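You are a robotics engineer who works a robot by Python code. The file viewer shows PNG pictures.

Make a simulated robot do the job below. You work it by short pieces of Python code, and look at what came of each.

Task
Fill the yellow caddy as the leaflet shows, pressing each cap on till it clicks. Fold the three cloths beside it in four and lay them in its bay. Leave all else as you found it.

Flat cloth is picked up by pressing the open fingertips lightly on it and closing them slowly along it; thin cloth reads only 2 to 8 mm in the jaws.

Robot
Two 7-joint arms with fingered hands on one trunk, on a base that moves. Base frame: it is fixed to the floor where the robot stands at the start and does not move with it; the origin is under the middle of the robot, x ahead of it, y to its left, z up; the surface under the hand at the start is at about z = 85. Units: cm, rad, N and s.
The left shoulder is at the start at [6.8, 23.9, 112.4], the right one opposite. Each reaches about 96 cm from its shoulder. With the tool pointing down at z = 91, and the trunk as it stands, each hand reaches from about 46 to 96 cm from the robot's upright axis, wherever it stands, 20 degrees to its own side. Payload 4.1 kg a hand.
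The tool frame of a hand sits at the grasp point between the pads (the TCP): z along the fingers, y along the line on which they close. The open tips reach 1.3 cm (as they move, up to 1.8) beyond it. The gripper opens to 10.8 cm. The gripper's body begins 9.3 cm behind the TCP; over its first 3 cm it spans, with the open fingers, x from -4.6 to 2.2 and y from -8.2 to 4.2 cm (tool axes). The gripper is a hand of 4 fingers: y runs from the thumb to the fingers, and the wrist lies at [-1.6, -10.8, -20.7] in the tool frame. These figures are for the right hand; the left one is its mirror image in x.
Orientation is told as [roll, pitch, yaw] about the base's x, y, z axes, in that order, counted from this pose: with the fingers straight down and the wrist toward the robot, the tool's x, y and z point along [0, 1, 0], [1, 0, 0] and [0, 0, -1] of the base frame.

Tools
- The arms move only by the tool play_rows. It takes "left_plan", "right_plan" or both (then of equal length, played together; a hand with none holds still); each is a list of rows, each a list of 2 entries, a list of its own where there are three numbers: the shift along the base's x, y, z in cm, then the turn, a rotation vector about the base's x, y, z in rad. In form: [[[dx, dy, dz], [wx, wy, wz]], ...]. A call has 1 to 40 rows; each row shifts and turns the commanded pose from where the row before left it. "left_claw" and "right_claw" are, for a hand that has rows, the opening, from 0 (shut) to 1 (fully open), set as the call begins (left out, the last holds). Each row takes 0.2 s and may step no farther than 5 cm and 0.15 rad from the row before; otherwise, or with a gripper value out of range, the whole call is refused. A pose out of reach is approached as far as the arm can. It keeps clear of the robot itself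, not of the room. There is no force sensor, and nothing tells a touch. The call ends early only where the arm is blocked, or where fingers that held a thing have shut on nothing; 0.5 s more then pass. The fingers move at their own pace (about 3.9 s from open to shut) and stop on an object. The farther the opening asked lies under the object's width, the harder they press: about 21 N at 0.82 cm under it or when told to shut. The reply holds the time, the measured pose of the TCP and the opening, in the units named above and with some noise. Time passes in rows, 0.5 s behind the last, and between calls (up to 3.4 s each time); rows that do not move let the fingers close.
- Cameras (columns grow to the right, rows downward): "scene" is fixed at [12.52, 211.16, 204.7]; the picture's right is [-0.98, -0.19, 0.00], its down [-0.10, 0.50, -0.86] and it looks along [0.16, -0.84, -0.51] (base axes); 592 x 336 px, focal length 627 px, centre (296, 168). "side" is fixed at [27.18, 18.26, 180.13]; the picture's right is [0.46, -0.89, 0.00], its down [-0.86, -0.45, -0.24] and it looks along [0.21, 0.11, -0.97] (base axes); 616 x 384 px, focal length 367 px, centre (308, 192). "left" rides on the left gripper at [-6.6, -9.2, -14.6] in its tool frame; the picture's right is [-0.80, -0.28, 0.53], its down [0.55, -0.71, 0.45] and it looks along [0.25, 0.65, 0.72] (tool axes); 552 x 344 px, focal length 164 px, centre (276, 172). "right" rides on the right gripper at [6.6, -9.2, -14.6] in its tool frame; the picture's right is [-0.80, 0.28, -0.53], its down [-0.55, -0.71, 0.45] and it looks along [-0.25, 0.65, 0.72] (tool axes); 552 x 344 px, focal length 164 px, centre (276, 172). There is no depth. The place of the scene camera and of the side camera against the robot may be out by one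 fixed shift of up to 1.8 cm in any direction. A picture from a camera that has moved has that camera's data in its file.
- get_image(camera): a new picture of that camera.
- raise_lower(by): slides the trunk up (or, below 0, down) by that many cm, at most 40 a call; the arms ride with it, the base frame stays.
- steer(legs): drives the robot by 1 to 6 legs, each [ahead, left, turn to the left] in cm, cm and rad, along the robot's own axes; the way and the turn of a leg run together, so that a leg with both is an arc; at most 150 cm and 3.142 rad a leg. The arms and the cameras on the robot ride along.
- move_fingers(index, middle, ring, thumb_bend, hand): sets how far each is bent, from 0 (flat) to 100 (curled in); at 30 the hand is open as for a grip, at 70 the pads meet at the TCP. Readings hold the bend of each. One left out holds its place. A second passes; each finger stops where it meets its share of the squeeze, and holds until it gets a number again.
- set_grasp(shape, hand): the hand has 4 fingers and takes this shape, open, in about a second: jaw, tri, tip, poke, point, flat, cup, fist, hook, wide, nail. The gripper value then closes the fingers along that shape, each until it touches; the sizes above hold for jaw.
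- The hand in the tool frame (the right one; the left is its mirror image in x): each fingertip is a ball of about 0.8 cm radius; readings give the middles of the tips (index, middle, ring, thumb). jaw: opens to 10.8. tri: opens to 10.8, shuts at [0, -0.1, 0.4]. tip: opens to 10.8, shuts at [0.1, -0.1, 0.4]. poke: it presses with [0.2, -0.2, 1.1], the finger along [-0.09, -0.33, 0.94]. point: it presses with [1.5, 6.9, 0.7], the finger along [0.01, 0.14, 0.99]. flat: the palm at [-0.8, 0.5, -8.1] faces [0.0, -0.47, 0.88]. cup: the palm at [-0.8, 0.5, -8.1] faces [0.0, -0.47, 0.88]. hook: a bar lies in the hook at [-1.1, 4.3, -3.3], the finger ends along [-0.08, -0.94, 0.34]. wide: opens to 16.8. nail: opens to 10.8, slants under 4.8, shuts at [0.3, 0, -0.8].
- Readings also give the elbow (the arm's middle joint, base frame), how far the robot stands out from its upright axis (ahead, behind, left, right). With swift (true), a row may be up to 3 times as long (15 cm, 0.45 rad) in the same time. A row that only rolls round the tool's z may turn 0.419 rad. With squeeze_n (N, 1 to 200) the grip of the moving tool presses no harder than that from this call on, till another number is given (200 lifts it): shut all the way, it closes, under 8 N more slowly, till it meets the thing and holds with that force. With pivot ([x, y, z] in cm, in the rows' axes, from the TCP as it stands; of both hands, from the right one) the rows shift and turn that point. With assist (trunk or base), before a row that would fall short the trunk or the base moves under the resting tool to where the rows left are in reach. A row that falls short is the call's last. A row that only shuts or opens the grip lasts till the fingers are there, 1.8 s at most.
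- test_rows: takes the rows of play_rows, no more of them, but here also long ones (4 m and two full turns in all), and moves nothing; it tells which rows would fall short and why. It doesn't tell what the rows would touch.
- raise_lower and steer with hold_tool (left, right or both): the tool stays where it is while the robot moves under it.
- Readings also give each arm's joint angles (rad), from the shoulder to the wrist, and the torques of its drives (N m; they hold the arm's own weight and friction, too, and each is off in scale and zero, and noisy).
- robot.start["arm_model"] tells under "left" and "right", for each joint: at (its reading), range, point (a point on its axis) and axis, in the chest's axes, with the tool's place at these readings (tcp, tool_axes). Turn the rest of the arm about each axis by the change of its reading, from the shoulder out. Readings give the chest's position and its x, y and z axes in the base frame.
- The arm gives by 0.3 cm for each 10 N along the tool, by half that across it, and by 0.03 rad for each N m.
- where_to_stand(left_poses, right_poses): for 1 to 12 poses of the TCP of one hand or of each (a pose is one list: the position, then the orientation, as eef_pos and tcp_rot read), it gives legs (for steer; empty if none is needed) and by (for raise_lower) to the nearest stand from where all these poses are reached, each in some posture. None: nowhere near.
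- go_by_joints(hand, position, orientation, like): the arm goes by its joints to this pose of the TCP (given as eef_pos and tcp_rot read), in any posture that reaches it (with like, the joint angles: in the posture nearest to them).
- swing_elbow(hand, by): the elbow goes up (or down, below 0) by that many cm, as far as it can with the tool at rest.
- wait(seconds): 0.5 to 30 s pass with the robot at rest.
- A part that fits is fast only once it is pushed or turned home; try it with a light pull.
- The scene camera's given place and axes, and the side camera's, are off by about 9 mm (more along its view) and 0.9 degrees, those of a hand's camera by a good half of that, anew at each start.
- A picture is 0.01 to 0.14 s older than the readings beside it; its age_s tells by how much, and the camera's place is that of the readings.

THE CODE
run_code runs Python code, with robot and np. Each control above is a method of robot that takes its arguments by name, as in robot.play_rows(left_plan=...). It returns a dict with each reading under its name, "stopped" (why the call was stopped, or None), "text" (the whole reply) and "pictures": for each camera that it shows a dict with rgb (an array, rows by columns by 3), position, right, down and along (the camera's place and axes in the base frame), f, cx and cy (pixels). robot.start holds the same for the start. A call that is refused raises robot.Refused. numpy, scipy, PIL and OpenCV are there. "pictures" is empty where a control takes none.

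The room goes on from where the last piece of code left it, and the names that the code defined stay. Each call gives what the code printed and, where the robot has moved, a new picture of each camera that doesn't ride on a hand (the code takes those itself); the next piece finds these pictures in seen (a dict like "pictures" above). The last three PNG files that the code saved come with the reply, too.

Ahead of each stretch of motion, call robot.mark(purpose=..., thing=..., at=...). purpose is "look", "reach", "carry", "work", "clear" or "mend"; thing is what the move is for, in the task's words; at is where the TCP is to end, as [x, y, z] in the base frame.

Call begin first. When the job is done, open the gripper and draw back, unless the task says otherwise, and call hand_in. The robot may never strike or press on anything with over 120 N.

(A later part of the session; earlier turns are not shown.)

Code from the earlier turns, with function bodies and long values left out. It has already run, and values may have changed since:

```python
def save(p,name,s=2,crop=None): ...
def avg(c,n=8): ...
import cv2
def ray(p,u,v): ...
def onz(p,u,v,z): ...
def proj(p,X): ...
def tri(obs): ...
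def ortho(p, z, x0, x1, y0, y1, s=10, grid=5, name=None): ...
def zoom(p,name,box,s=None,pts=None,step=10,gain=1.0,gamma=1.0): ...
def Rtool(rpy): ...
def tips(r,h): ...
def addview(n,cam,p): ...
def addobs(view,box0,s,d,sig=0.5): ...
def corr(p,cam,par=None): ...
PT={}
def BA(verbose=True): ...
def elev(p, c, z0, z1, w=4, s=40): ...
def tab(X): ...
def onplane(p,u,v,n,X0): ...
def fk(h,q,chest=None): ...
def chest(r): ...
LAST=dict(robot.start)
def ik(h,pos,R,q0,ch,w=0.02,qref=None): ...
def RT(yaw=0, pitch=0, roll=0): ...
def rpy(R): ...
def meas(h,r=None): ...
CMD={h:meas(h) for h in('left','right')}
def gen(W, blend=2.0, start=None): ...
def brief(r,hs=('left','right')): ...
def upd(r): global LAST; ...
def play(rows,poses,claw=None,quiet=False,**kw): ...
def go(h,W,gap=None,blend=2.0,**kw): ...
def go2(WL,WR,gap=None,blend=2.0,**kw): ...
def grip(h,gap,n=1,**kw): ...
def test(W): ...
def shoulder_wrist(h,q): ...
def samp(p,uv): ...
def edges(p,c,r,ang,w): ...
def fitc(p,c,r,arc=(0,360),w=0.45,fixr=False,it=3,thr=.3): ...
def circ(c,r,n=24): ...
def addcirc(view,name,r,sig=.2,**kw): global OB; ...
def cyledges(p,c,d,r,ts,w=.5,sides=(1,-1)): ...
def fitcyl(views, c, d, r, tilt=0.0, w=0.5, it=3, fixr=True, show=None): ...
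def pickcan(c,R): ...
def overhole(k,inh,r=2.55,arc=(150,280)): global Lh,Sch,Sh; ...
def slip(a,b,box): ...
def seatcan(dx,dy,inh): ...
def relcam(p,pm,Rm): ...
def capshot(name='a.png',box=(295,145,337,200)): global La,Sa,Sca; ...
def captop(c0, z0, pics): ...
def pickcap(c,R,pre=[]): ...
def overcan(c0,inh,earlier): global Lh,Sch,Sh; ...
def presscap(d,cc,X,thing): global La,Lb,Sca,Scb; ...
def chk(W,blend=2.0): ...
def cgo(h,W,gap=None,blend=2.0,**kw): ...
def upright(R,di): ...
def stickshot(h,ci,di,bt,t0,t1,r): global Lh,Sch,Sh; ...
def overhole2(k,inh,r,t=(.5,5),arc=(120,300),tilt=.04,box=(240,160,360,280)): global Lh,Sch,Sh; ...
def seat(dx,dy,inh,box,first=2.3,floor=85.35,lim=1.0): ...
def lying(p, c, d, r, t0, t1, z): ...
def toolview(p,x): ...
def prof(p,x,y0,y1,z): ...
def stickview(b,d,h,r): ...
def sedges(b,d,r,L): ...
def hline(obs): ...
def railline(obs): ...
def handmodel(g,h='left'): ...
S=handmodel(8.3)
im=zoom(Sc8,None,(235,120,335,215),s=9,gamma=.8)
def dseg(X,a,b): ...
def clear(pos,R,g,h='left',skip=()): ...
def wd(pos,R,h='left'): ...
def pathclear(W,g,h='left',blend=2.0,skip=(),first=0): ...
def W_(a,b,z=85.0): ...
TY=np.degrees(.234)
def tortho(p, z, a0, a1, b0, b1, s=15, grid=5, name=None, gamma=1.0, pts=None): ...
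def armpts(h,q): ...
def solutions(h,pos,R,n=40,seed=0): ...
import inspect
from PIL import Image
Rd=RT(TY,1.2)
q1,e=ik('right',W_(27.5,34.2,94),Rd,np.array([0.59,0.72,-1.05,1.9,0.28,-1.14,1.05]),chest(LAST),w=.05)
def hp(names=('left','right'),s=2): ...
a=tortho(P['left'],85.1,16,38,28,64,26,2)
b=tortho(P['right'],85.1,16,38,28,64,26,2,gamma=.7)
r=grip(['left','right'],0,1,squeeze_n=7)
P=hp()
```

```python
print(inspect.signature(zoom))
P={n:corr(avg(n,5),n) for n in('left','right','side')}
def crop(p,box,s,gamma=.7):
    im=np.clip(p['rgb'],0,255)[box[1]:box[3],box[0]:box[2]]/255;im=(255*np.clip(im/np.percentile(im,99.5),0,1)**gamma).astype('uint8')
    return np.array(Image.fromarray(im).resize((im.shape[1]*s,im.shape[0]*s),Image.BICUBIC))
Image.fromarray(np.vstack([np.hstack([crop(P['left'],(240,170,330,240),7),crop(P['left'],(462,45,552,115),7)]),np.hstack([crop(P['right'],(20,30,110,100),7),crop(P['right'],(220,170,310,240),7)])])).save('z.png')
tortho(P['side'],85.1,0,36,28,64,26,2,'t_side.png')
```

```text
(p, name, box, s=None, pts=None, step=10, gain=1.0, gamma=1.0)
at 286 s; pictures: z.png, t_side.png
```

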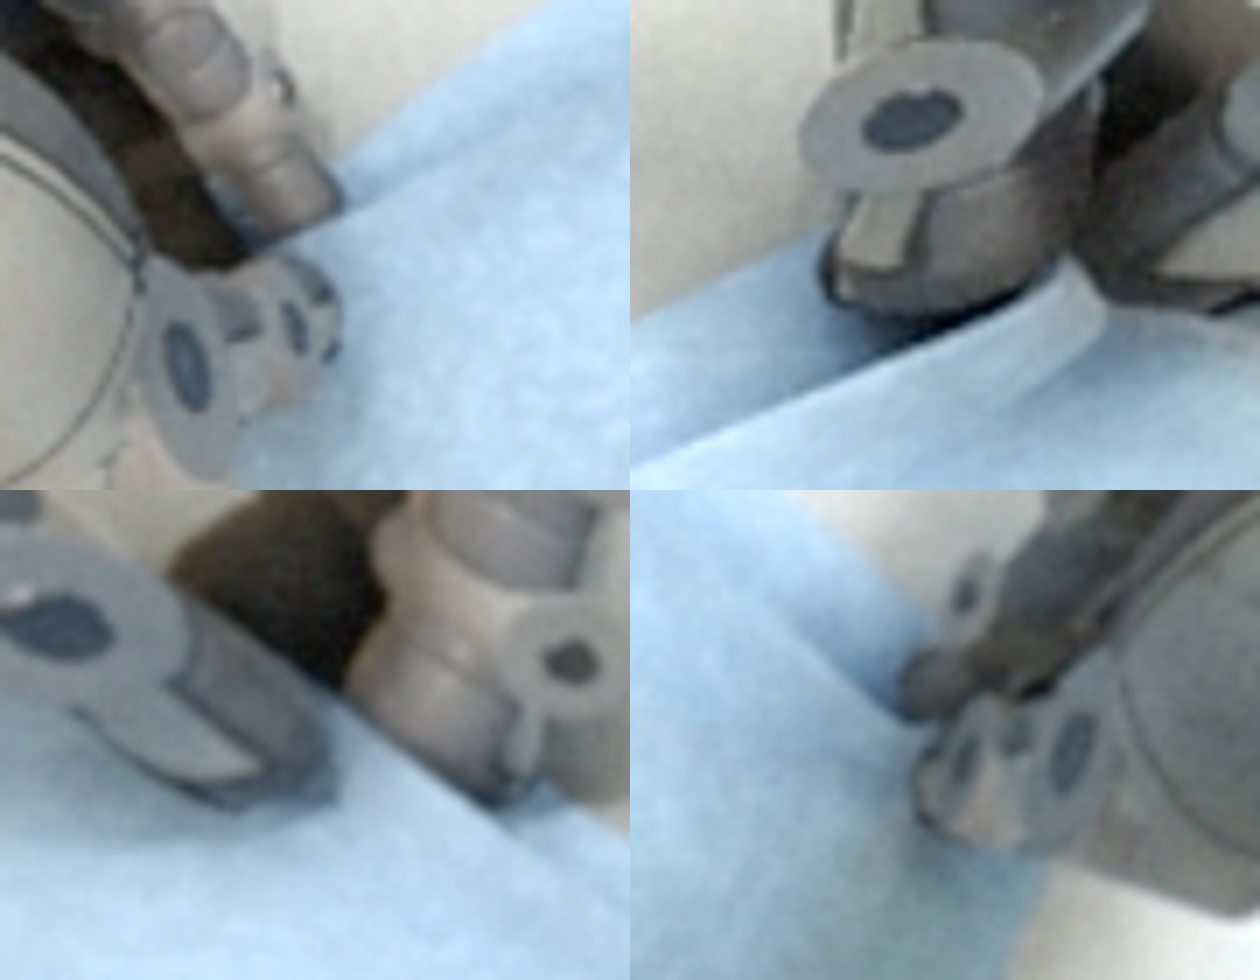

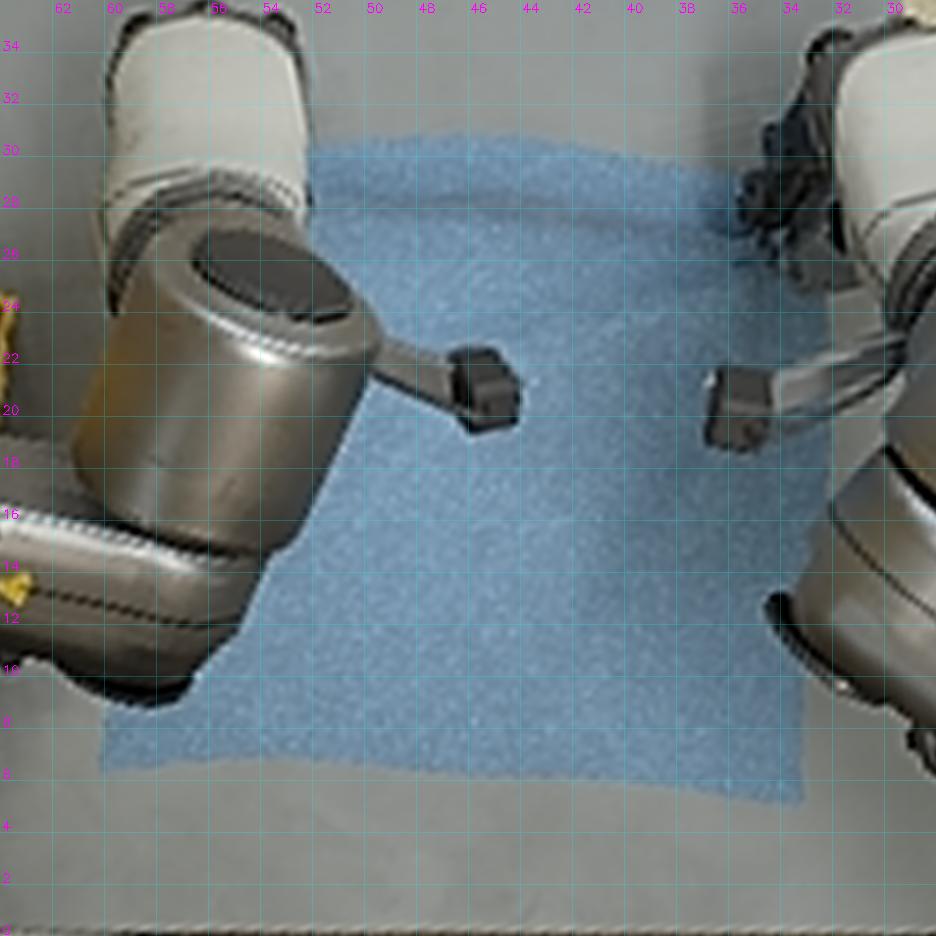

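```python
ITEMS=[('hCle',101.5,2.6),('hDye',101.5,2.6),('hDev',101.5,2.6),('hTorch',95.7,1.6),('hCray',95.5,.78),('hBrush',99.4,.6),('hBot',95,1.5)]
def armclear(Wd,blend=2.0):
    rows,poses=gen(Wd,blend)
    for h in Wd:
        q=np.array(LAST[h+'_joint angles']);best=(99,);emax=0
        for i,(p,R) in enumerate(poses[h]):
            q,e=ik(h,p,R,q,chest(LAST),w=.05);emax=max(emax,e);_,_,pt,_=fk(h,q,chest(LAST))
            X=np.vstack([pt[1]+(pt[3]-pt[1])*s for s in np.linspace(.4,1,5)]+[pt[3]+(pt[5]-pt[3])*s for s in np.linspace(0,1,9)]);r=np.r_[[6.5]*4,7.5,7.5,6.5,[5]*5,5.5,6];T_=tab(X)
            D={k:(np.hypot(np.clip(np.linalg.norm(X[:,:2]-PT[k][:2],axis=1)-rr,0,None),np.clip(X[:,2]-top,0,None))-r).min() for k,top,rr in ITEMS}
            D['partition']=(T_[:,1]+2.3-r).min();D['rimlevel']=(np.hypot(np.clip(2-T_[:,0],0,None),X[:,2]-90)-r).min()
            k=min(D,key=D.get)
            if D[k]<best[0]: best=(round(D[k],1),k,i)
        print(h,'arm clearance',best,'ik err %.2f'%emax,'end q',q.round(2),'elbow',tab(pt[3]).round(0))
WL=[(W_(27.7,56.05,87.8),RT(TY,3),1.0),(W_(24.5,56.3,90.8),RT(TY,10),1.5)]
WR_=[(W_(27.0,34.25,87.8),RT(TY,3),1.0),(W_(23.8,34.55,90.8),RT(TY,10),1.5)]
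WL2=[(W_(19.5,56.75,92.3),RT(TY,18),1.6),(W_(14.5,57.2,90.5),RT(TY,26),1.6),(W_(12.2,57.4,88.2),RT(TY,30),1.2)]
WR2=[(W_(18.8,35.0,92.3),RT(TY,18),1.6),(W_(13.7,35.5,90.5),RT(TY,26),1.6),(W_(11.4,35.7,88.2),RT(TY,30),1.2)]
armclear({'left':WL+WL2,'right':WR_+WR2});pathclear(WL+WL2,.5,'left');chk({'left':WL+WL2,'right':WR_+WR2})
robot.mark(purpose='work',thing='blue cloth',at=W_(12.2,57.4,88.2).round(1).tolist())
r=go2(WL,WR_)
P=hp()
```

```text
left arm clearance (np.float64(4.7), 'hBrush', 14) ik err 0.00 end q [ 0.48  0.35 -1.84  1.73 -0.63 -1.9   2.1 ] elbow [  5.  89. 109.]
right arm clearance (np.float64(8.5), 'partition', 7) ik err 0.00 end q [-0.25  0.58 -0.73  1.8  -1.11 -0.45  1.54] elbow [-38.  21. 109.]
least clearance ((np.float64(4.47), 'rim'), 17)
left 17 rows; wrist distance 46.2..54.9 max step 1.51 0.040
right 17 rows; wrist distance 43.6..55.7 max step 1.51 0.040
in reach
7 rows
left pos [49.46 15.16 90.85] err [ 0.02 -0.14  0.05] rot err [-0.18  0.05 -0.26] gap 0.81 bend [70.0, 70.0, 100.0, 68.0] elbow [29.4, 46.5, 114.4]
right pos [53.82 -6.09 90.77] err [ 0.02 -0.07 -0.03] rot err [ 0.01 -0.03  0.11] gap 0.0 bend [71.0, 72.0, 100.0, 69.0] elbow [17.5, -35.9, 112.4]
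at 289 s; pictures: scene, side, left.png, right.png
```

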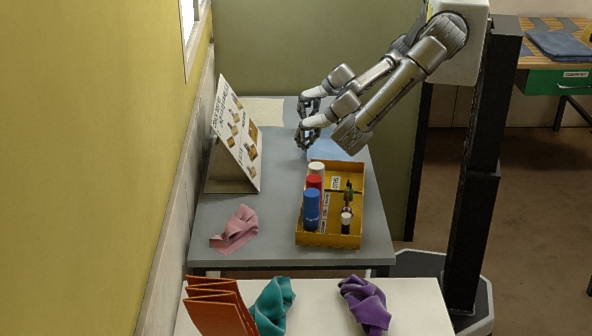

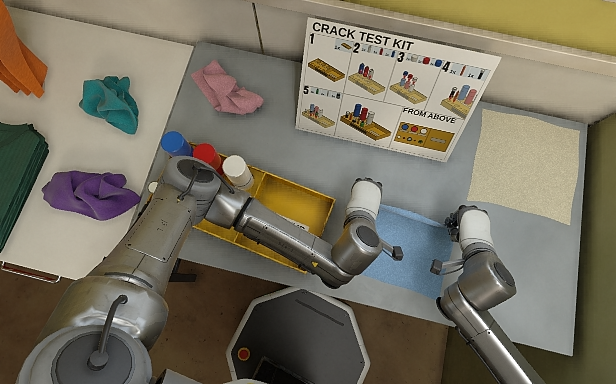

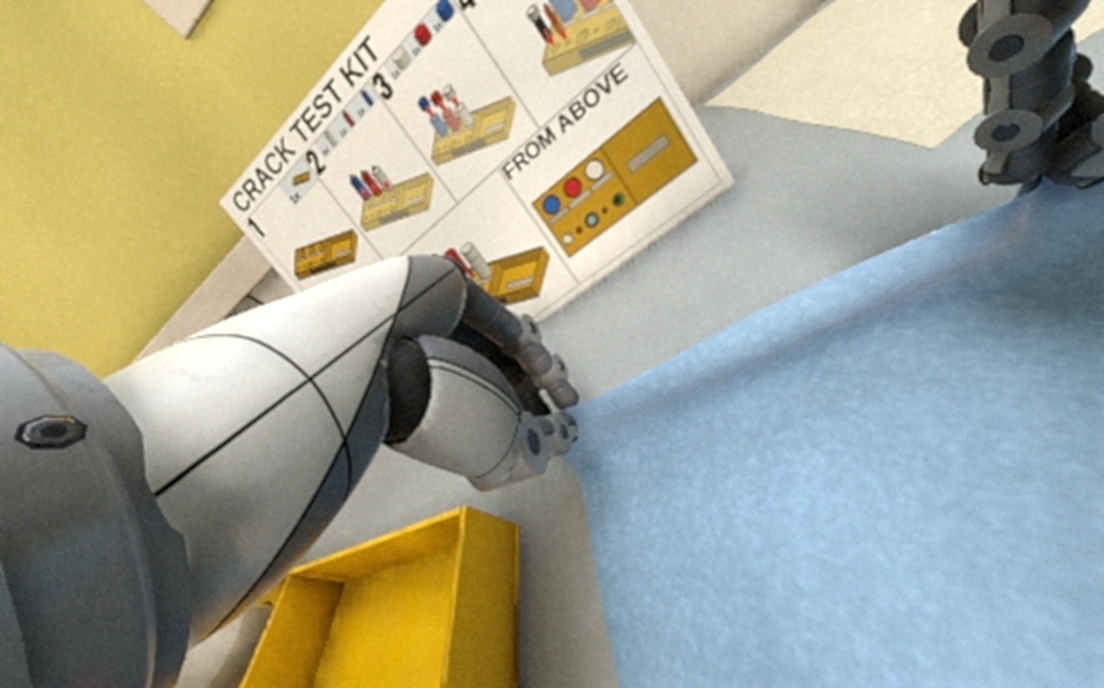

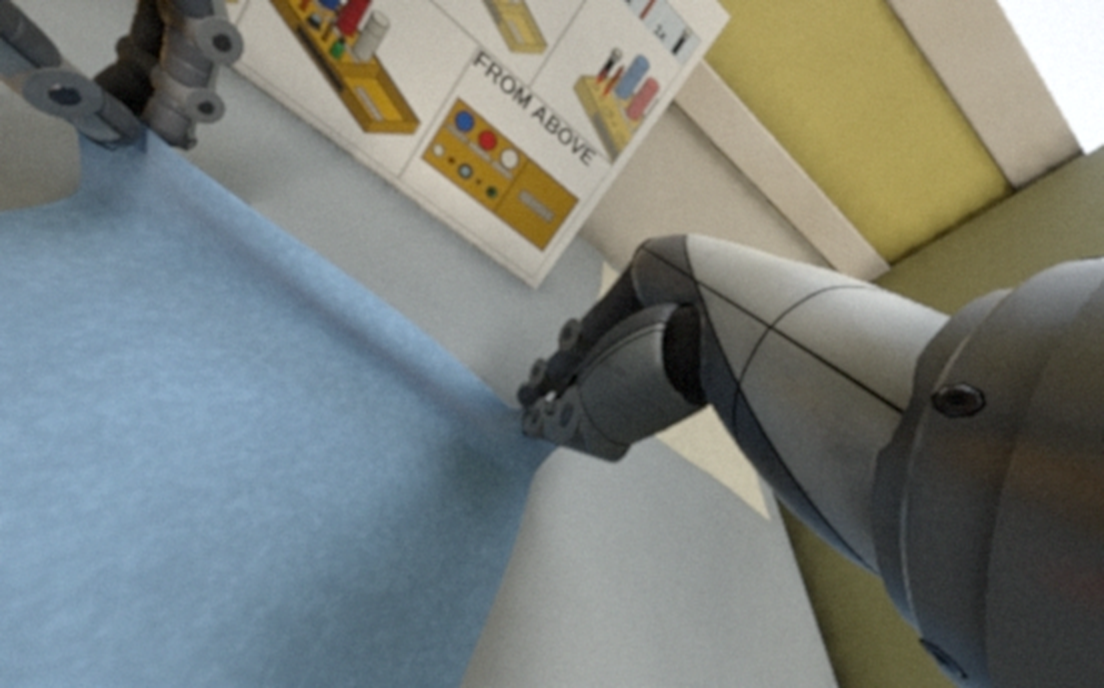

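```python
pc=corr(avg('scene',5),'scene');Image.fromarray(crop(pc,(270,100,380,190),9)).save('z0.png')
r=go2(WL2,WR2)
P=hp()
for h in('left','right'): print(tab(np.array(r[h+'_elbow'])).round(1),r[h+'_joint angles'])
ps=corr(avg('side',4),'side');pc=corr(avg('scene',5),'scene')
a=tortho(ps,85.1,0,30,28,64,20,2)
b=crop(pc,(290,110,390,185),8)
Image.fromarray(np.hstack([a,b])).save('z.png')
```

```text
12 rows
left pos [37.22 13.43 88.25] err [ 0.   -0.08  0.05] rot err [ 0.15  0.25 -0.11] gap 0.81 bend [70.0, 70.0, 100.0, 68.0] elbow [17.5, 43.4, 106.4]
right pos [41.47 -7.83 88.21] err [-0.   -0.05  0.01] rot err [-0.18  0.34 -0.06] gap 0.0 bend [71.0, 72.0, 100.0, 69.0] elbow [-3.2, -33.2, 109.0]
[ -0.1  91.  106.4] [0.328, 0.356, -1.665, 1.709, -0.796, -1.782, 1.944]
[-37.9  21.3 109. ] [-0.26, 0.579, -0.73, 1.81, -1.091, -0.45, 1.522]
at 292 s; pictures: scene, side, left.png, right.png, z.png
```

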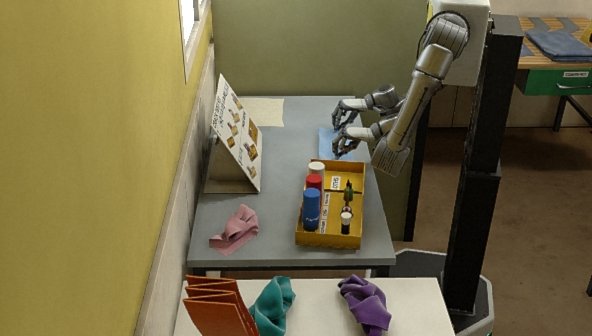

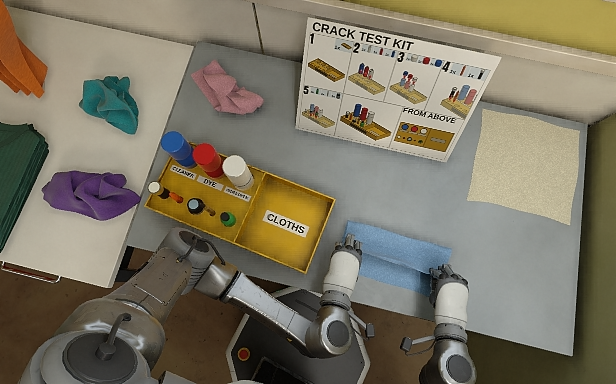

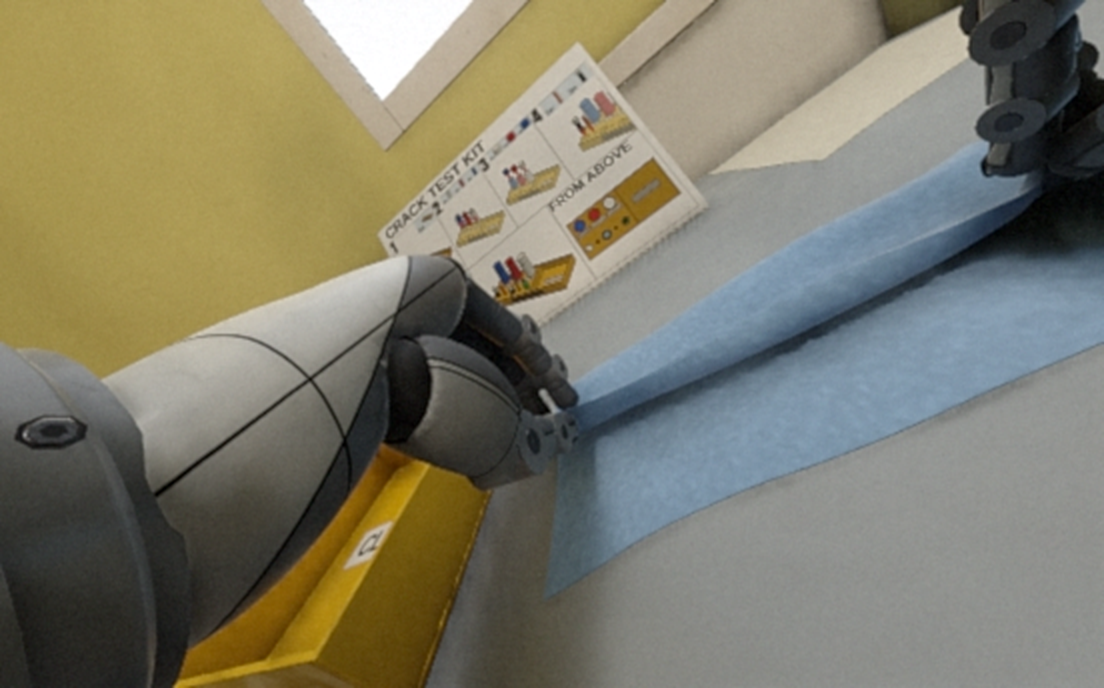

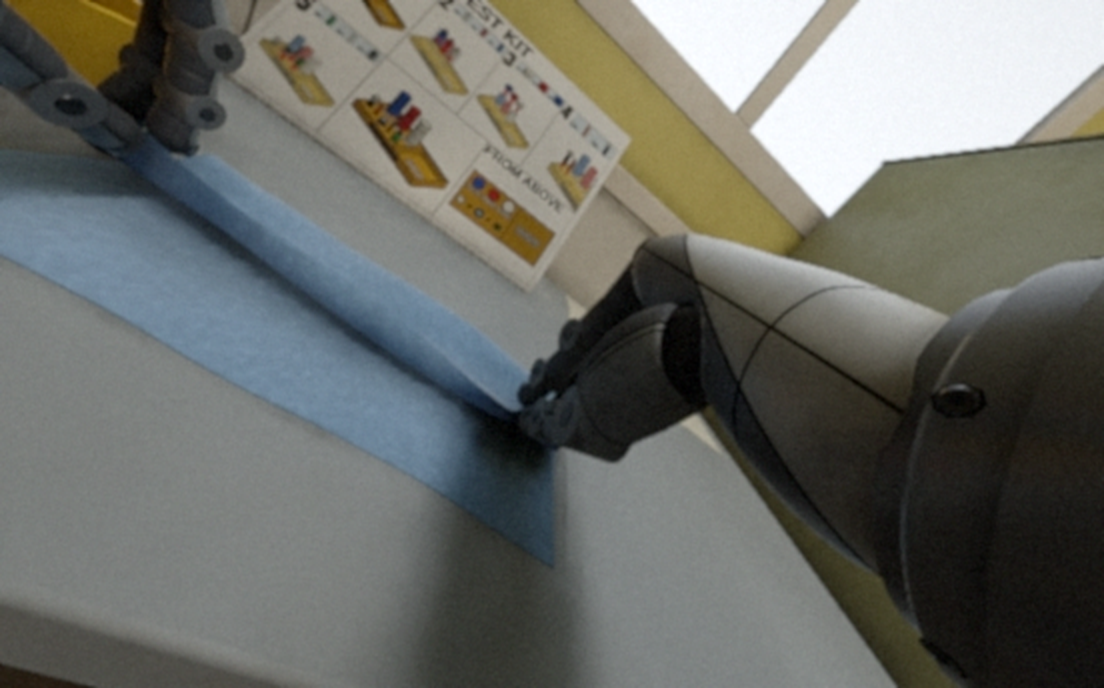

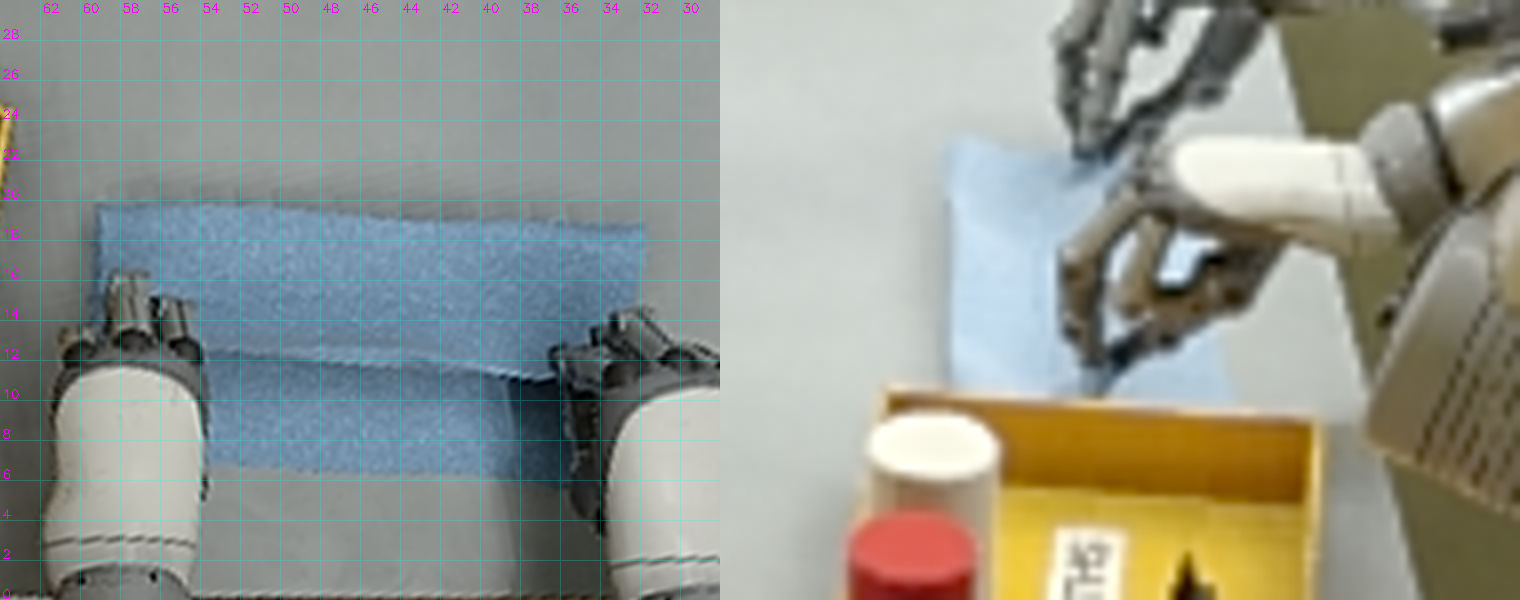

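```python
robot.mark(purpose='clear',thing='blue cloth',at=W_(11,57.4,91).round(1).tolist())
r=grip(['left','right'],5.5,1)
P=hp()
ps=corr(avg('side',4),'side');pc=corr(avg('scene',5),'scene')
a=tortho(ps,85.1,0,30,28,64,20,2)
b=crop(pc,(290,110,390,185),8)
Image.fromarray(np.hstack([a,b])).save('z.png')
```

```text
1 rows
left pos [37.2  13.44 88.26] err [-0.02 -0.07  0.06] rot err [ 0.05  0.22 -0.17] gap 5.4 bend [50.0, 50.0, 95.0, 50.0] elbow [17.5, 43.4, 106.5]
right pos [41.47 -7.82 88.23] err [-0.   -0.04  0.03] rot err [-0.18  0.34  0.06] gap 5.37 bend [49.0, 50.0, 95.0, 51.0] elbow [-3.2, -33.3, 109.0]
at 293 s; pictures: scene, side, left.png, right.png, z.png
```

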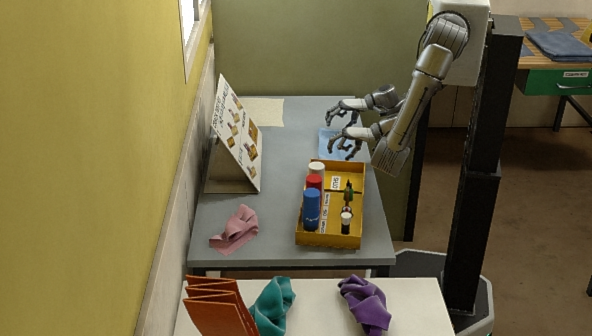

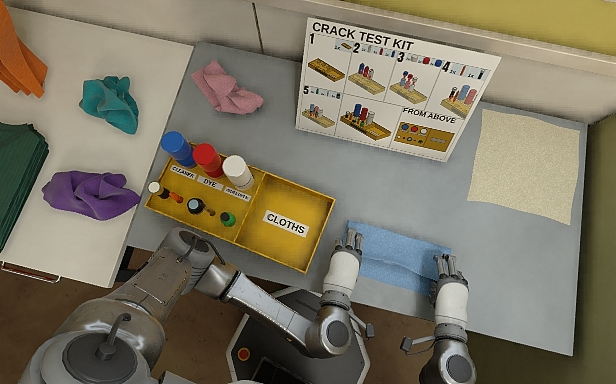

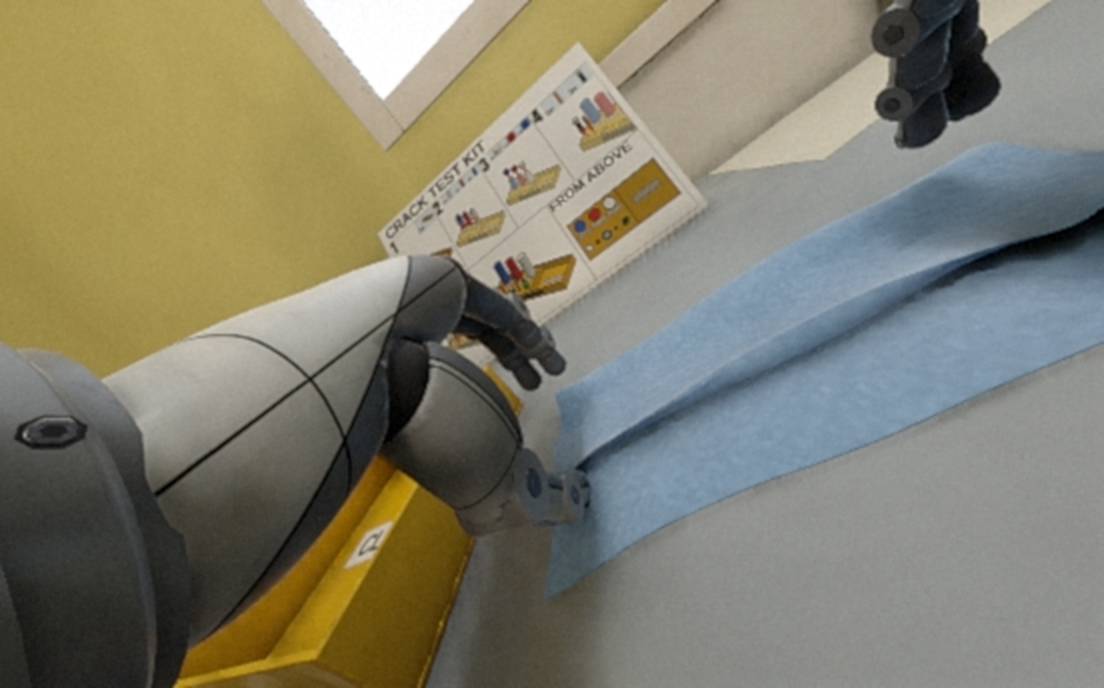

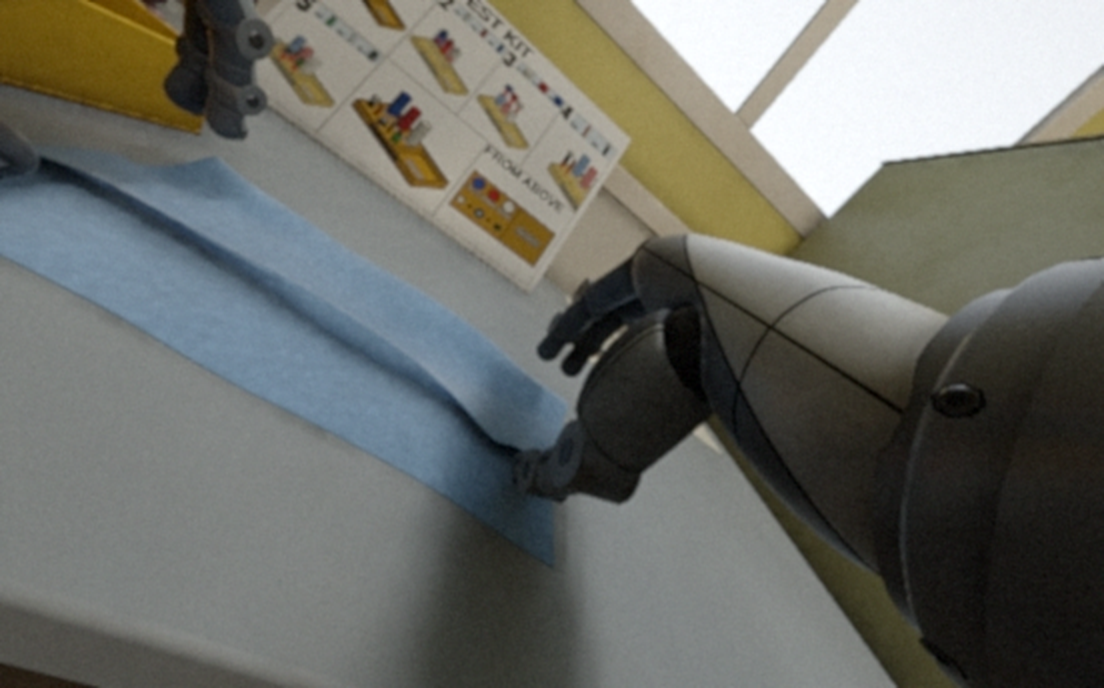

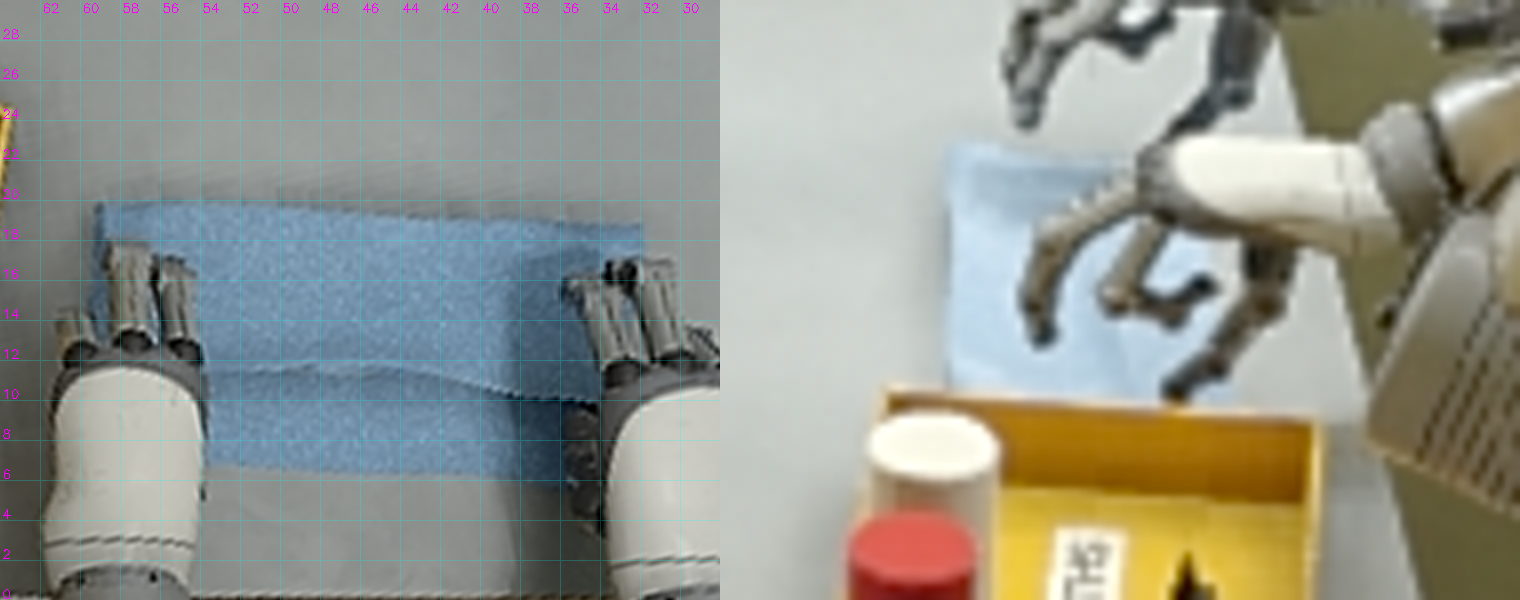

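```python
P={n:corr(avg(n,10),n) for n in('left','right','side','scene')}
def crop2(p,box,s,lo=1,hi=99.5,gamma=1.):
    im=np.array(p['rgb'],np.float32)[box[1]:box[3],box[0]:box[2]];im=cv2.resize(im,None,fx=s,fy=s,interpolation=cv2.INTER_CUBIC)
    a,b=np.percentile(im,lo),np.percentile(im,hi);return (255*np.clip((im-a)/(b-a),0,1)**gamma).astype('uint8')
Image.fromarray(crop2(P['left'],(265,50,552,310),4)).save('l.png')
Image.fromarray(crop2(P['right'],(0,60,300,295),4)).save('r.png')
Image.fromarray(crop2(P['side'],(335,210,465,310),9)).save('s.png')
```

```text
at 293 s; pictures: l.png, r.png, s.png
```

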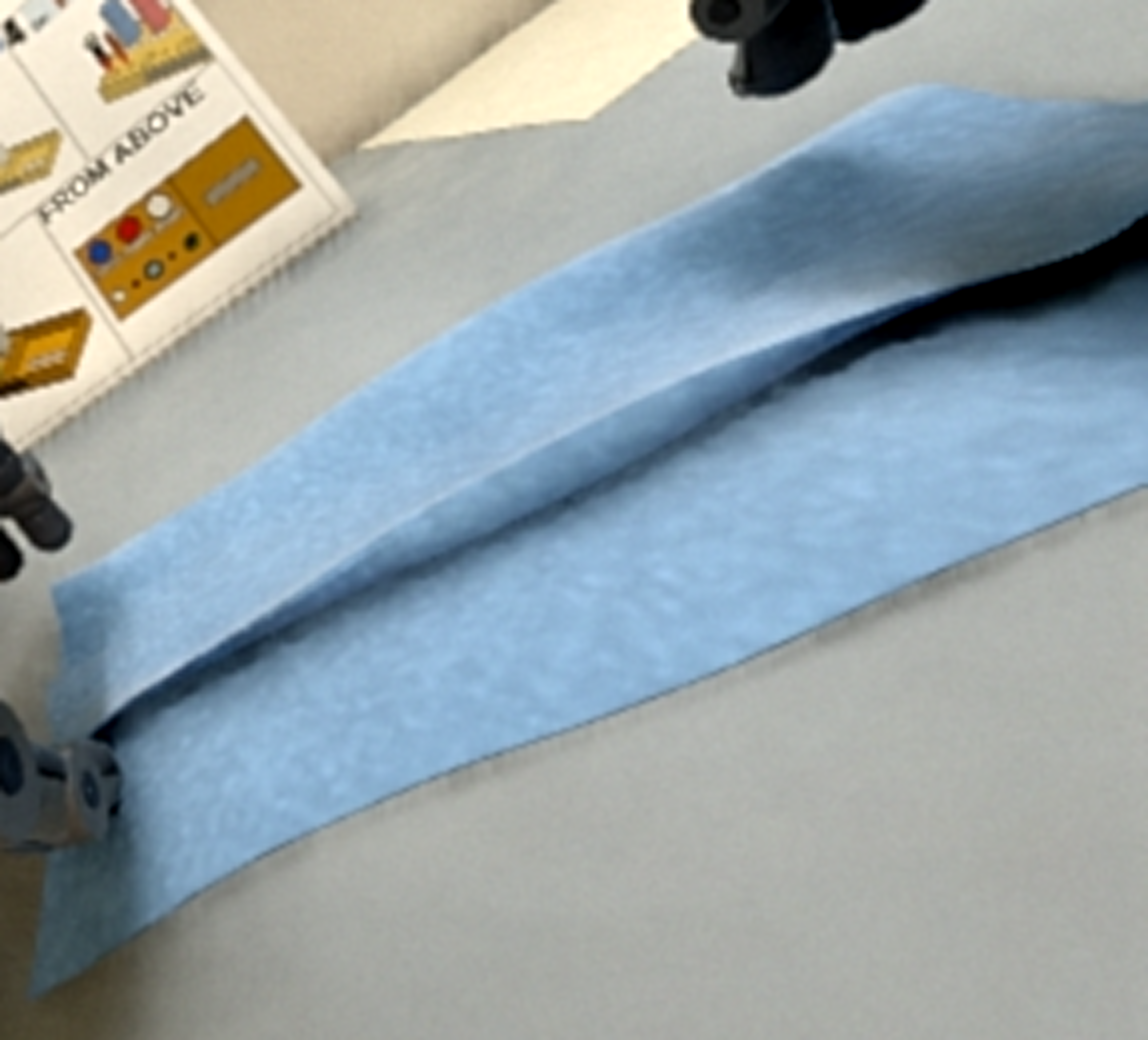

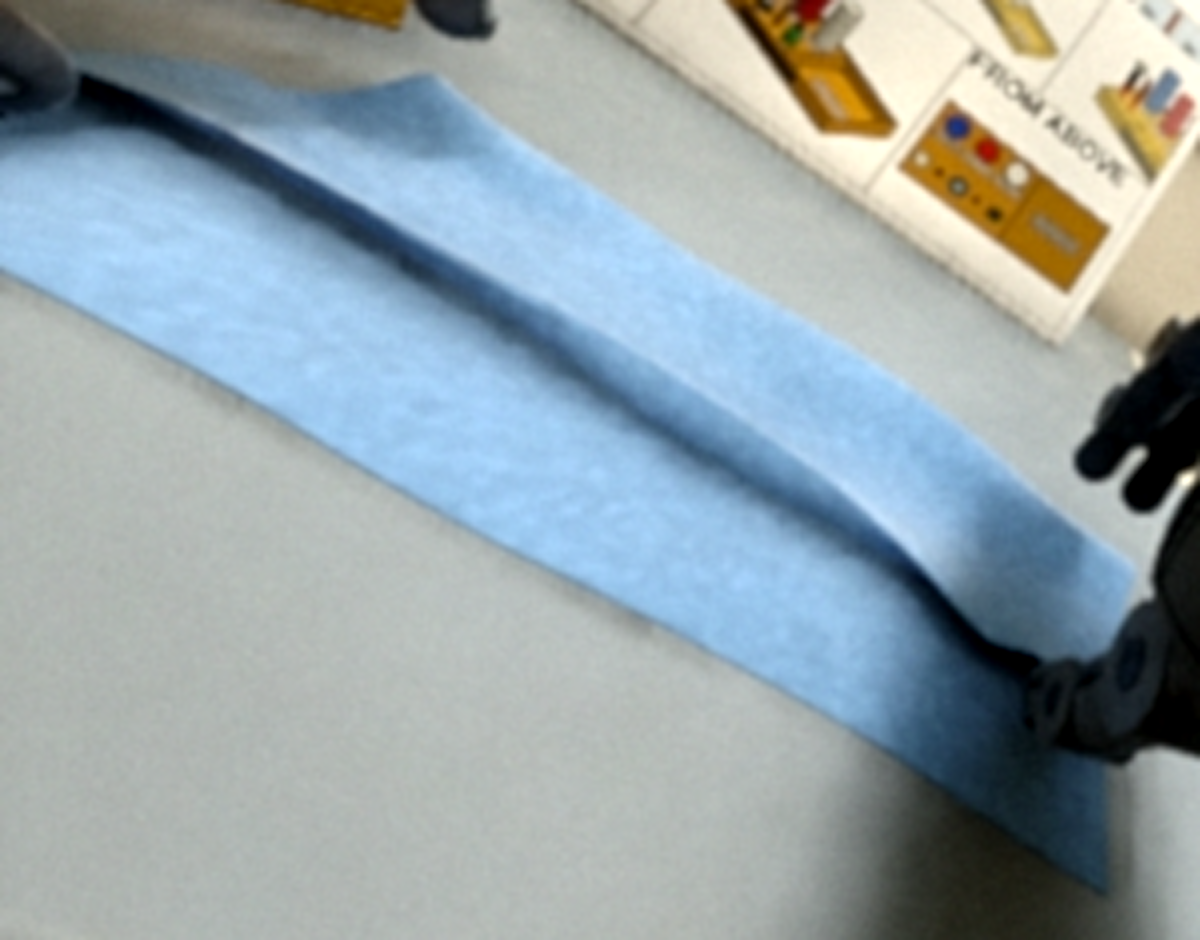

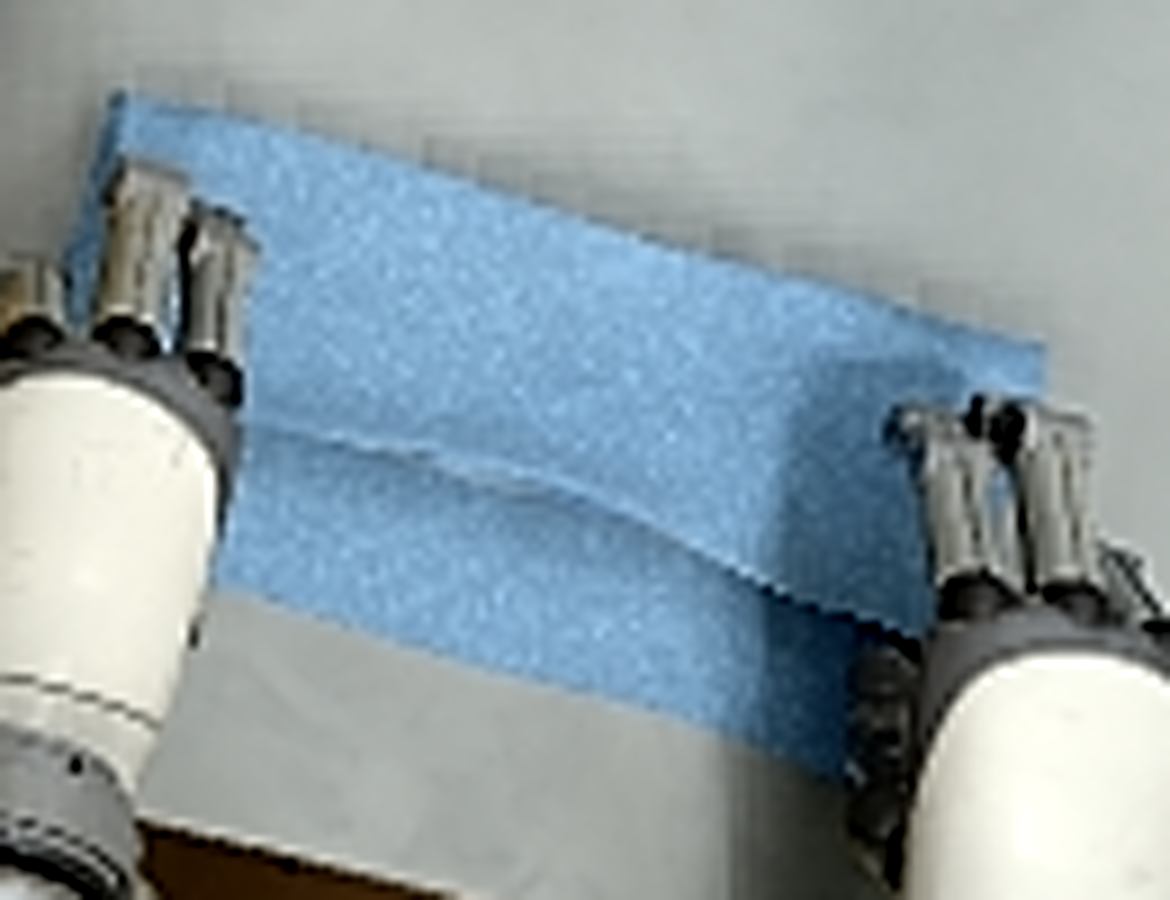

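```python
print('flap corner',[np.round(x,2) for x in (tri([(P['left'],276.2,220),(P['right'],57.5,76.2)]),)])
def T3(l): 
    o=tri(l);X=o[0] if isinstance(o,tuple) else o;return tab(X).round(2),(o[1] if isinstance(o,tuple) else None)
print(T3([(P['left'],276.2,220),(P['right'],57.5,76.2)]))
print('crease L',T3([(P['left'],265+52/4,50+585/4),(P['right'],432/4,60+74/4)]))
print('crease R',T3([(P['left'],265+925/4,50+85/4),(P['right'],1133/4,60+568/4)]))
# ridge line: side-camera points, swept in height, drawn in the hand pictures
S=[(260,422),(380,443),(500,470),(600,500),(700,550),(800,597),(900,630)]
im=crop2(P['left'],(265,50,552,310),4).copy()
for z,c in[(85.5,(255,0,0)),(86,(0,255,0)),(86.5,(255,255,0)),(87,(255,0,255)),(87.5,(0,0,0))]:
    for u,v in S:
        X=onz(P['side'],335+u/9,210+v/9,z);uv=proj(P['left'],X);cv2.circle(im,(int((uv[0]-265)*4),int((uv[1]-50)*4)),4,c,-1)
Image.fromarray(im).save('l.png')
print([tab(onz(P['side'],335+u/9,210+v/9,86.3)).round(1) for u,v in S])
for h in('left','right'): print(tab(tips(LAST,h)).round(2))
```

```text
Traceback (most recent call last):
  File "code101", line 2, in <module>
    print('flap corner',[np.round(x,2) for x in (tri([(P['left'],276.2,220),(P['right'],57.5,76.2)]),)])
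                         ~~~~~~~~^^^^^
ValueError: setting an array element with a sequence. The requested array has an inhomogeneous shape after 1 dimensions. The detected shape was (2,) + inhomogeneous part.
at 293 s; pictures: none, as the robot has not moved
```

```python
def T3(l): 
    o=tri(l);return tab(o[0]).round(2),np.round(o[1],2)
print('flap corner',T3([(P['left'],276.2,220),(P['right'],57.5,76.2)]))
print('crease L',T3([(P['left'],265+52/4,50+585/4),(P['right'],432/4,60+74/4)]))
print('crease R',T3([(P['left'],265+925/4,50+85/4),(P['right'],1133/4,60+568/4)]))
S=[(260,422),(380,443),(500,470),(600,500),(700,550),(800,597),(900,630)]
im=crop2(P['left'],(265,50,552,310),4).copy()
for z,c in[(85.5,(255,0,0)),(86,(0,255,0)),(86.5,(255,255,0)),(87,(255,0,255)),(87.5,(0,0,0))]:
    for u,v in S:
        X=onz(P['side'],335+u/9,210+v/9,z);uv=proj(P['left'],X);cv2.circle(im,(int((uv[0]-265)*4),int((uv[1]-50)*4)),4,c,-1)
Image.fromarray(im).save('l.png')
print([tab(onz(P['side'],335+u/9,210+v/9,86.3)).round(1) for u,v in S])
for h in('left','right'): print(tab(tips(LAST,h)).round(2))
```

```text
flap corner (array([15.18, 59.74, 85.41]), array([[-0. , -0.1],
       [-0.1,  0.1]]))
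crease L (array([19.1 , 58.82, 86.35]), array([[-0.2, -0.6],
       [-0.7,  0.5]]))
crease R (array([16.98, 32.23, 86.11]), array([[-0.2, -0.3],
       [-0.2,  0.2]]))
[array([11.4, 53.4, 86.3]), array([11.6, 50. , 86.3]), array([11.6, 46.6, 86.3]), array([11.5, 43.8, 86.3]), array([10.8, 40.8, 86.3]), array([10.1, 38. , 86.3]), array([ 9.9, 35.1, 86.3])]
[[15.47 56.43 89.69]
 [15.43 58.17 89.6 ]
 [ 8.47 60.05 93.1 ]
 [ 9.27 57.61 86.24]]
[[14.63 36.57 89.52]
 [14.62 34.76 89.59]
 [ 7.81 32.95 93.09]
 [ 8.42 35.35 86.15]]
at 293 s; pictures: l.png
```

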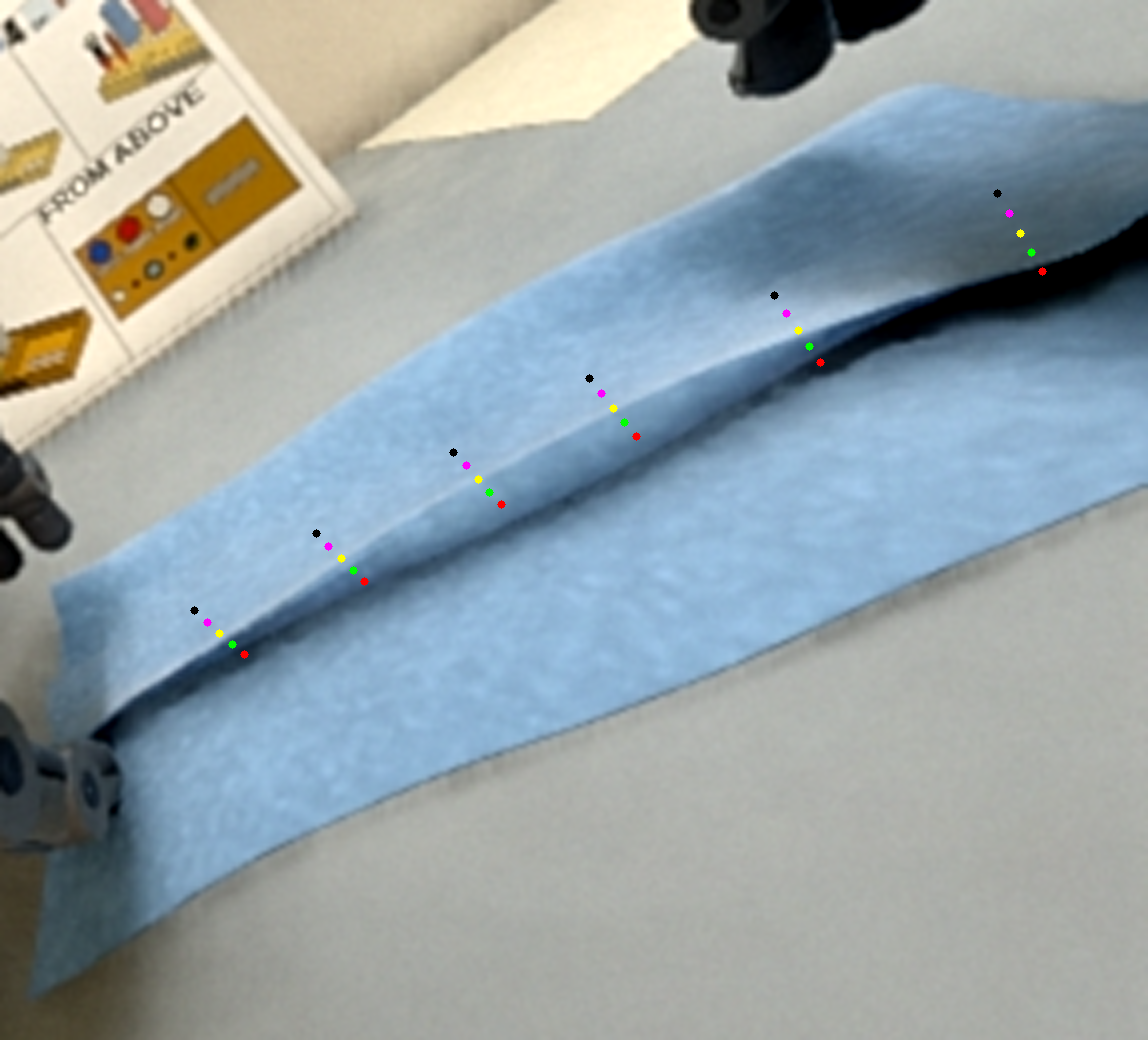

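```python
def ft(h):
    t=np.array(LAST[h+'_fingertips']);return (t[0]+t[1])/2
def TP(h,a,b,z,R,v=None): return W_(a,b,z)-R@(ft(h) if v is None else v)
Rs=RT(TY,-14)
WL=[(TP('left',15,56.5,89.6,RT(TY,5)),RT(TY,5),1.5,.1),(TP('left',14.4,55.5,87.6,Rs),Rs,1.2,.1),(TP('left',14.3,55.5,86.25,Rs),Rs,.6),(TP('left',10.8,55.5,86.25,Rs),Rs,.8)]
WR_=[(TP('right',14,36.5,89.6,RT(TY,5)),RT(TY,5),1.5,.1),(TP('right',13.2,37,87.6,Rs),Rs,1.2,.1),(TP('right',13.1,37,86.25,Rs),Rs,.6),(TP('right',9.6,37,86.25,Rs),Rs,.8)]
armclear({'left':WL,'right':WR_},1.5);pathclear(WL,5.4,'left');assert chk({'left':WL,'right':WR_},1.5)
robot.mark(purpose='mend',thing='blue cloth',at=WL[-1][0].round(1).tolist())
r=go2(WL,WR_,blend=1.5)
for h in('left','right'): print(tab(tips(LAST,h)).round(2))
def look(a0=0,a1=30,b0=28,b1=64,box=(290,110,390,185)):
    global P
    P=hp();P['side']=corr(avg('side',4),'side');P['scene']=corr(avg('scene',4),'scene')
    a=tortho(P['side'],85.1,a0,a1,b0,b1,600/(a1-a0),2);b=crop(P['scene'],box,8)
    b=cv2.resize(b,(int(b.shape[1]*a.shape[0]/b.shape[0]),a.shape[0]))
    Image.fromarray(np.hstack([a,b])).save('z.png')
look()
```

```text
left arm clearance (np.float64(5.7), 'hBrush', 9) ik err 0.00 end q [ 0.31  0.35 -1.35  2.   -0.03 -1.74  1.67] elbow [  0.  91. 107.]
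right arm clearance (np.float64(7.3), 'partition', 16) ik err 0.00 end q [ 0.17  0.76 -1.09  2.15  0.14 -1.3   1.03] elbow [-24.  12. 112.]
least clearance ((np.float64(4.47), 'rim'), 0)
left 16 rows; wrist distance 44.4..49.3 max step 0.79 0.099
right 16 rows; wrist distance 41.1..45.6 max step 0.79 0.099
in reach
16 rows
left pos [33.09 10.49 87.51] err [ 0.04 -0.1  -0.01] rot err [ 0.07 -0.3  -0.23] gap 5.4 bend [50.0, 50.0, 95.0, 50.0] elbow [15.7, 42.3, 105.5]
right pos [36.3  -7.8  87.55] err [ 0.05 -0.12  0.02] rot err [ 0.11  0.01 -0.14] gap 5.37 bend [49.0, 50.0, 95.0, 51.0] elbow [12.1, -38.6, 112.6]
[[10.86 54.51 86.27]
 [10.78 56.25 86.23]
 [ 8.13 58.13 93.56]
 [ 3.99 55.7  88.04]]
[[ 9.61 37.77 86.25]
 [ 9.64 35.96 86.3 ]
 [ 7.11 34.15 93.53]
 [ 2.78 36.59 88.09]]
at 296 s; pictures: scene, side, left.png, right.png, z.png
```

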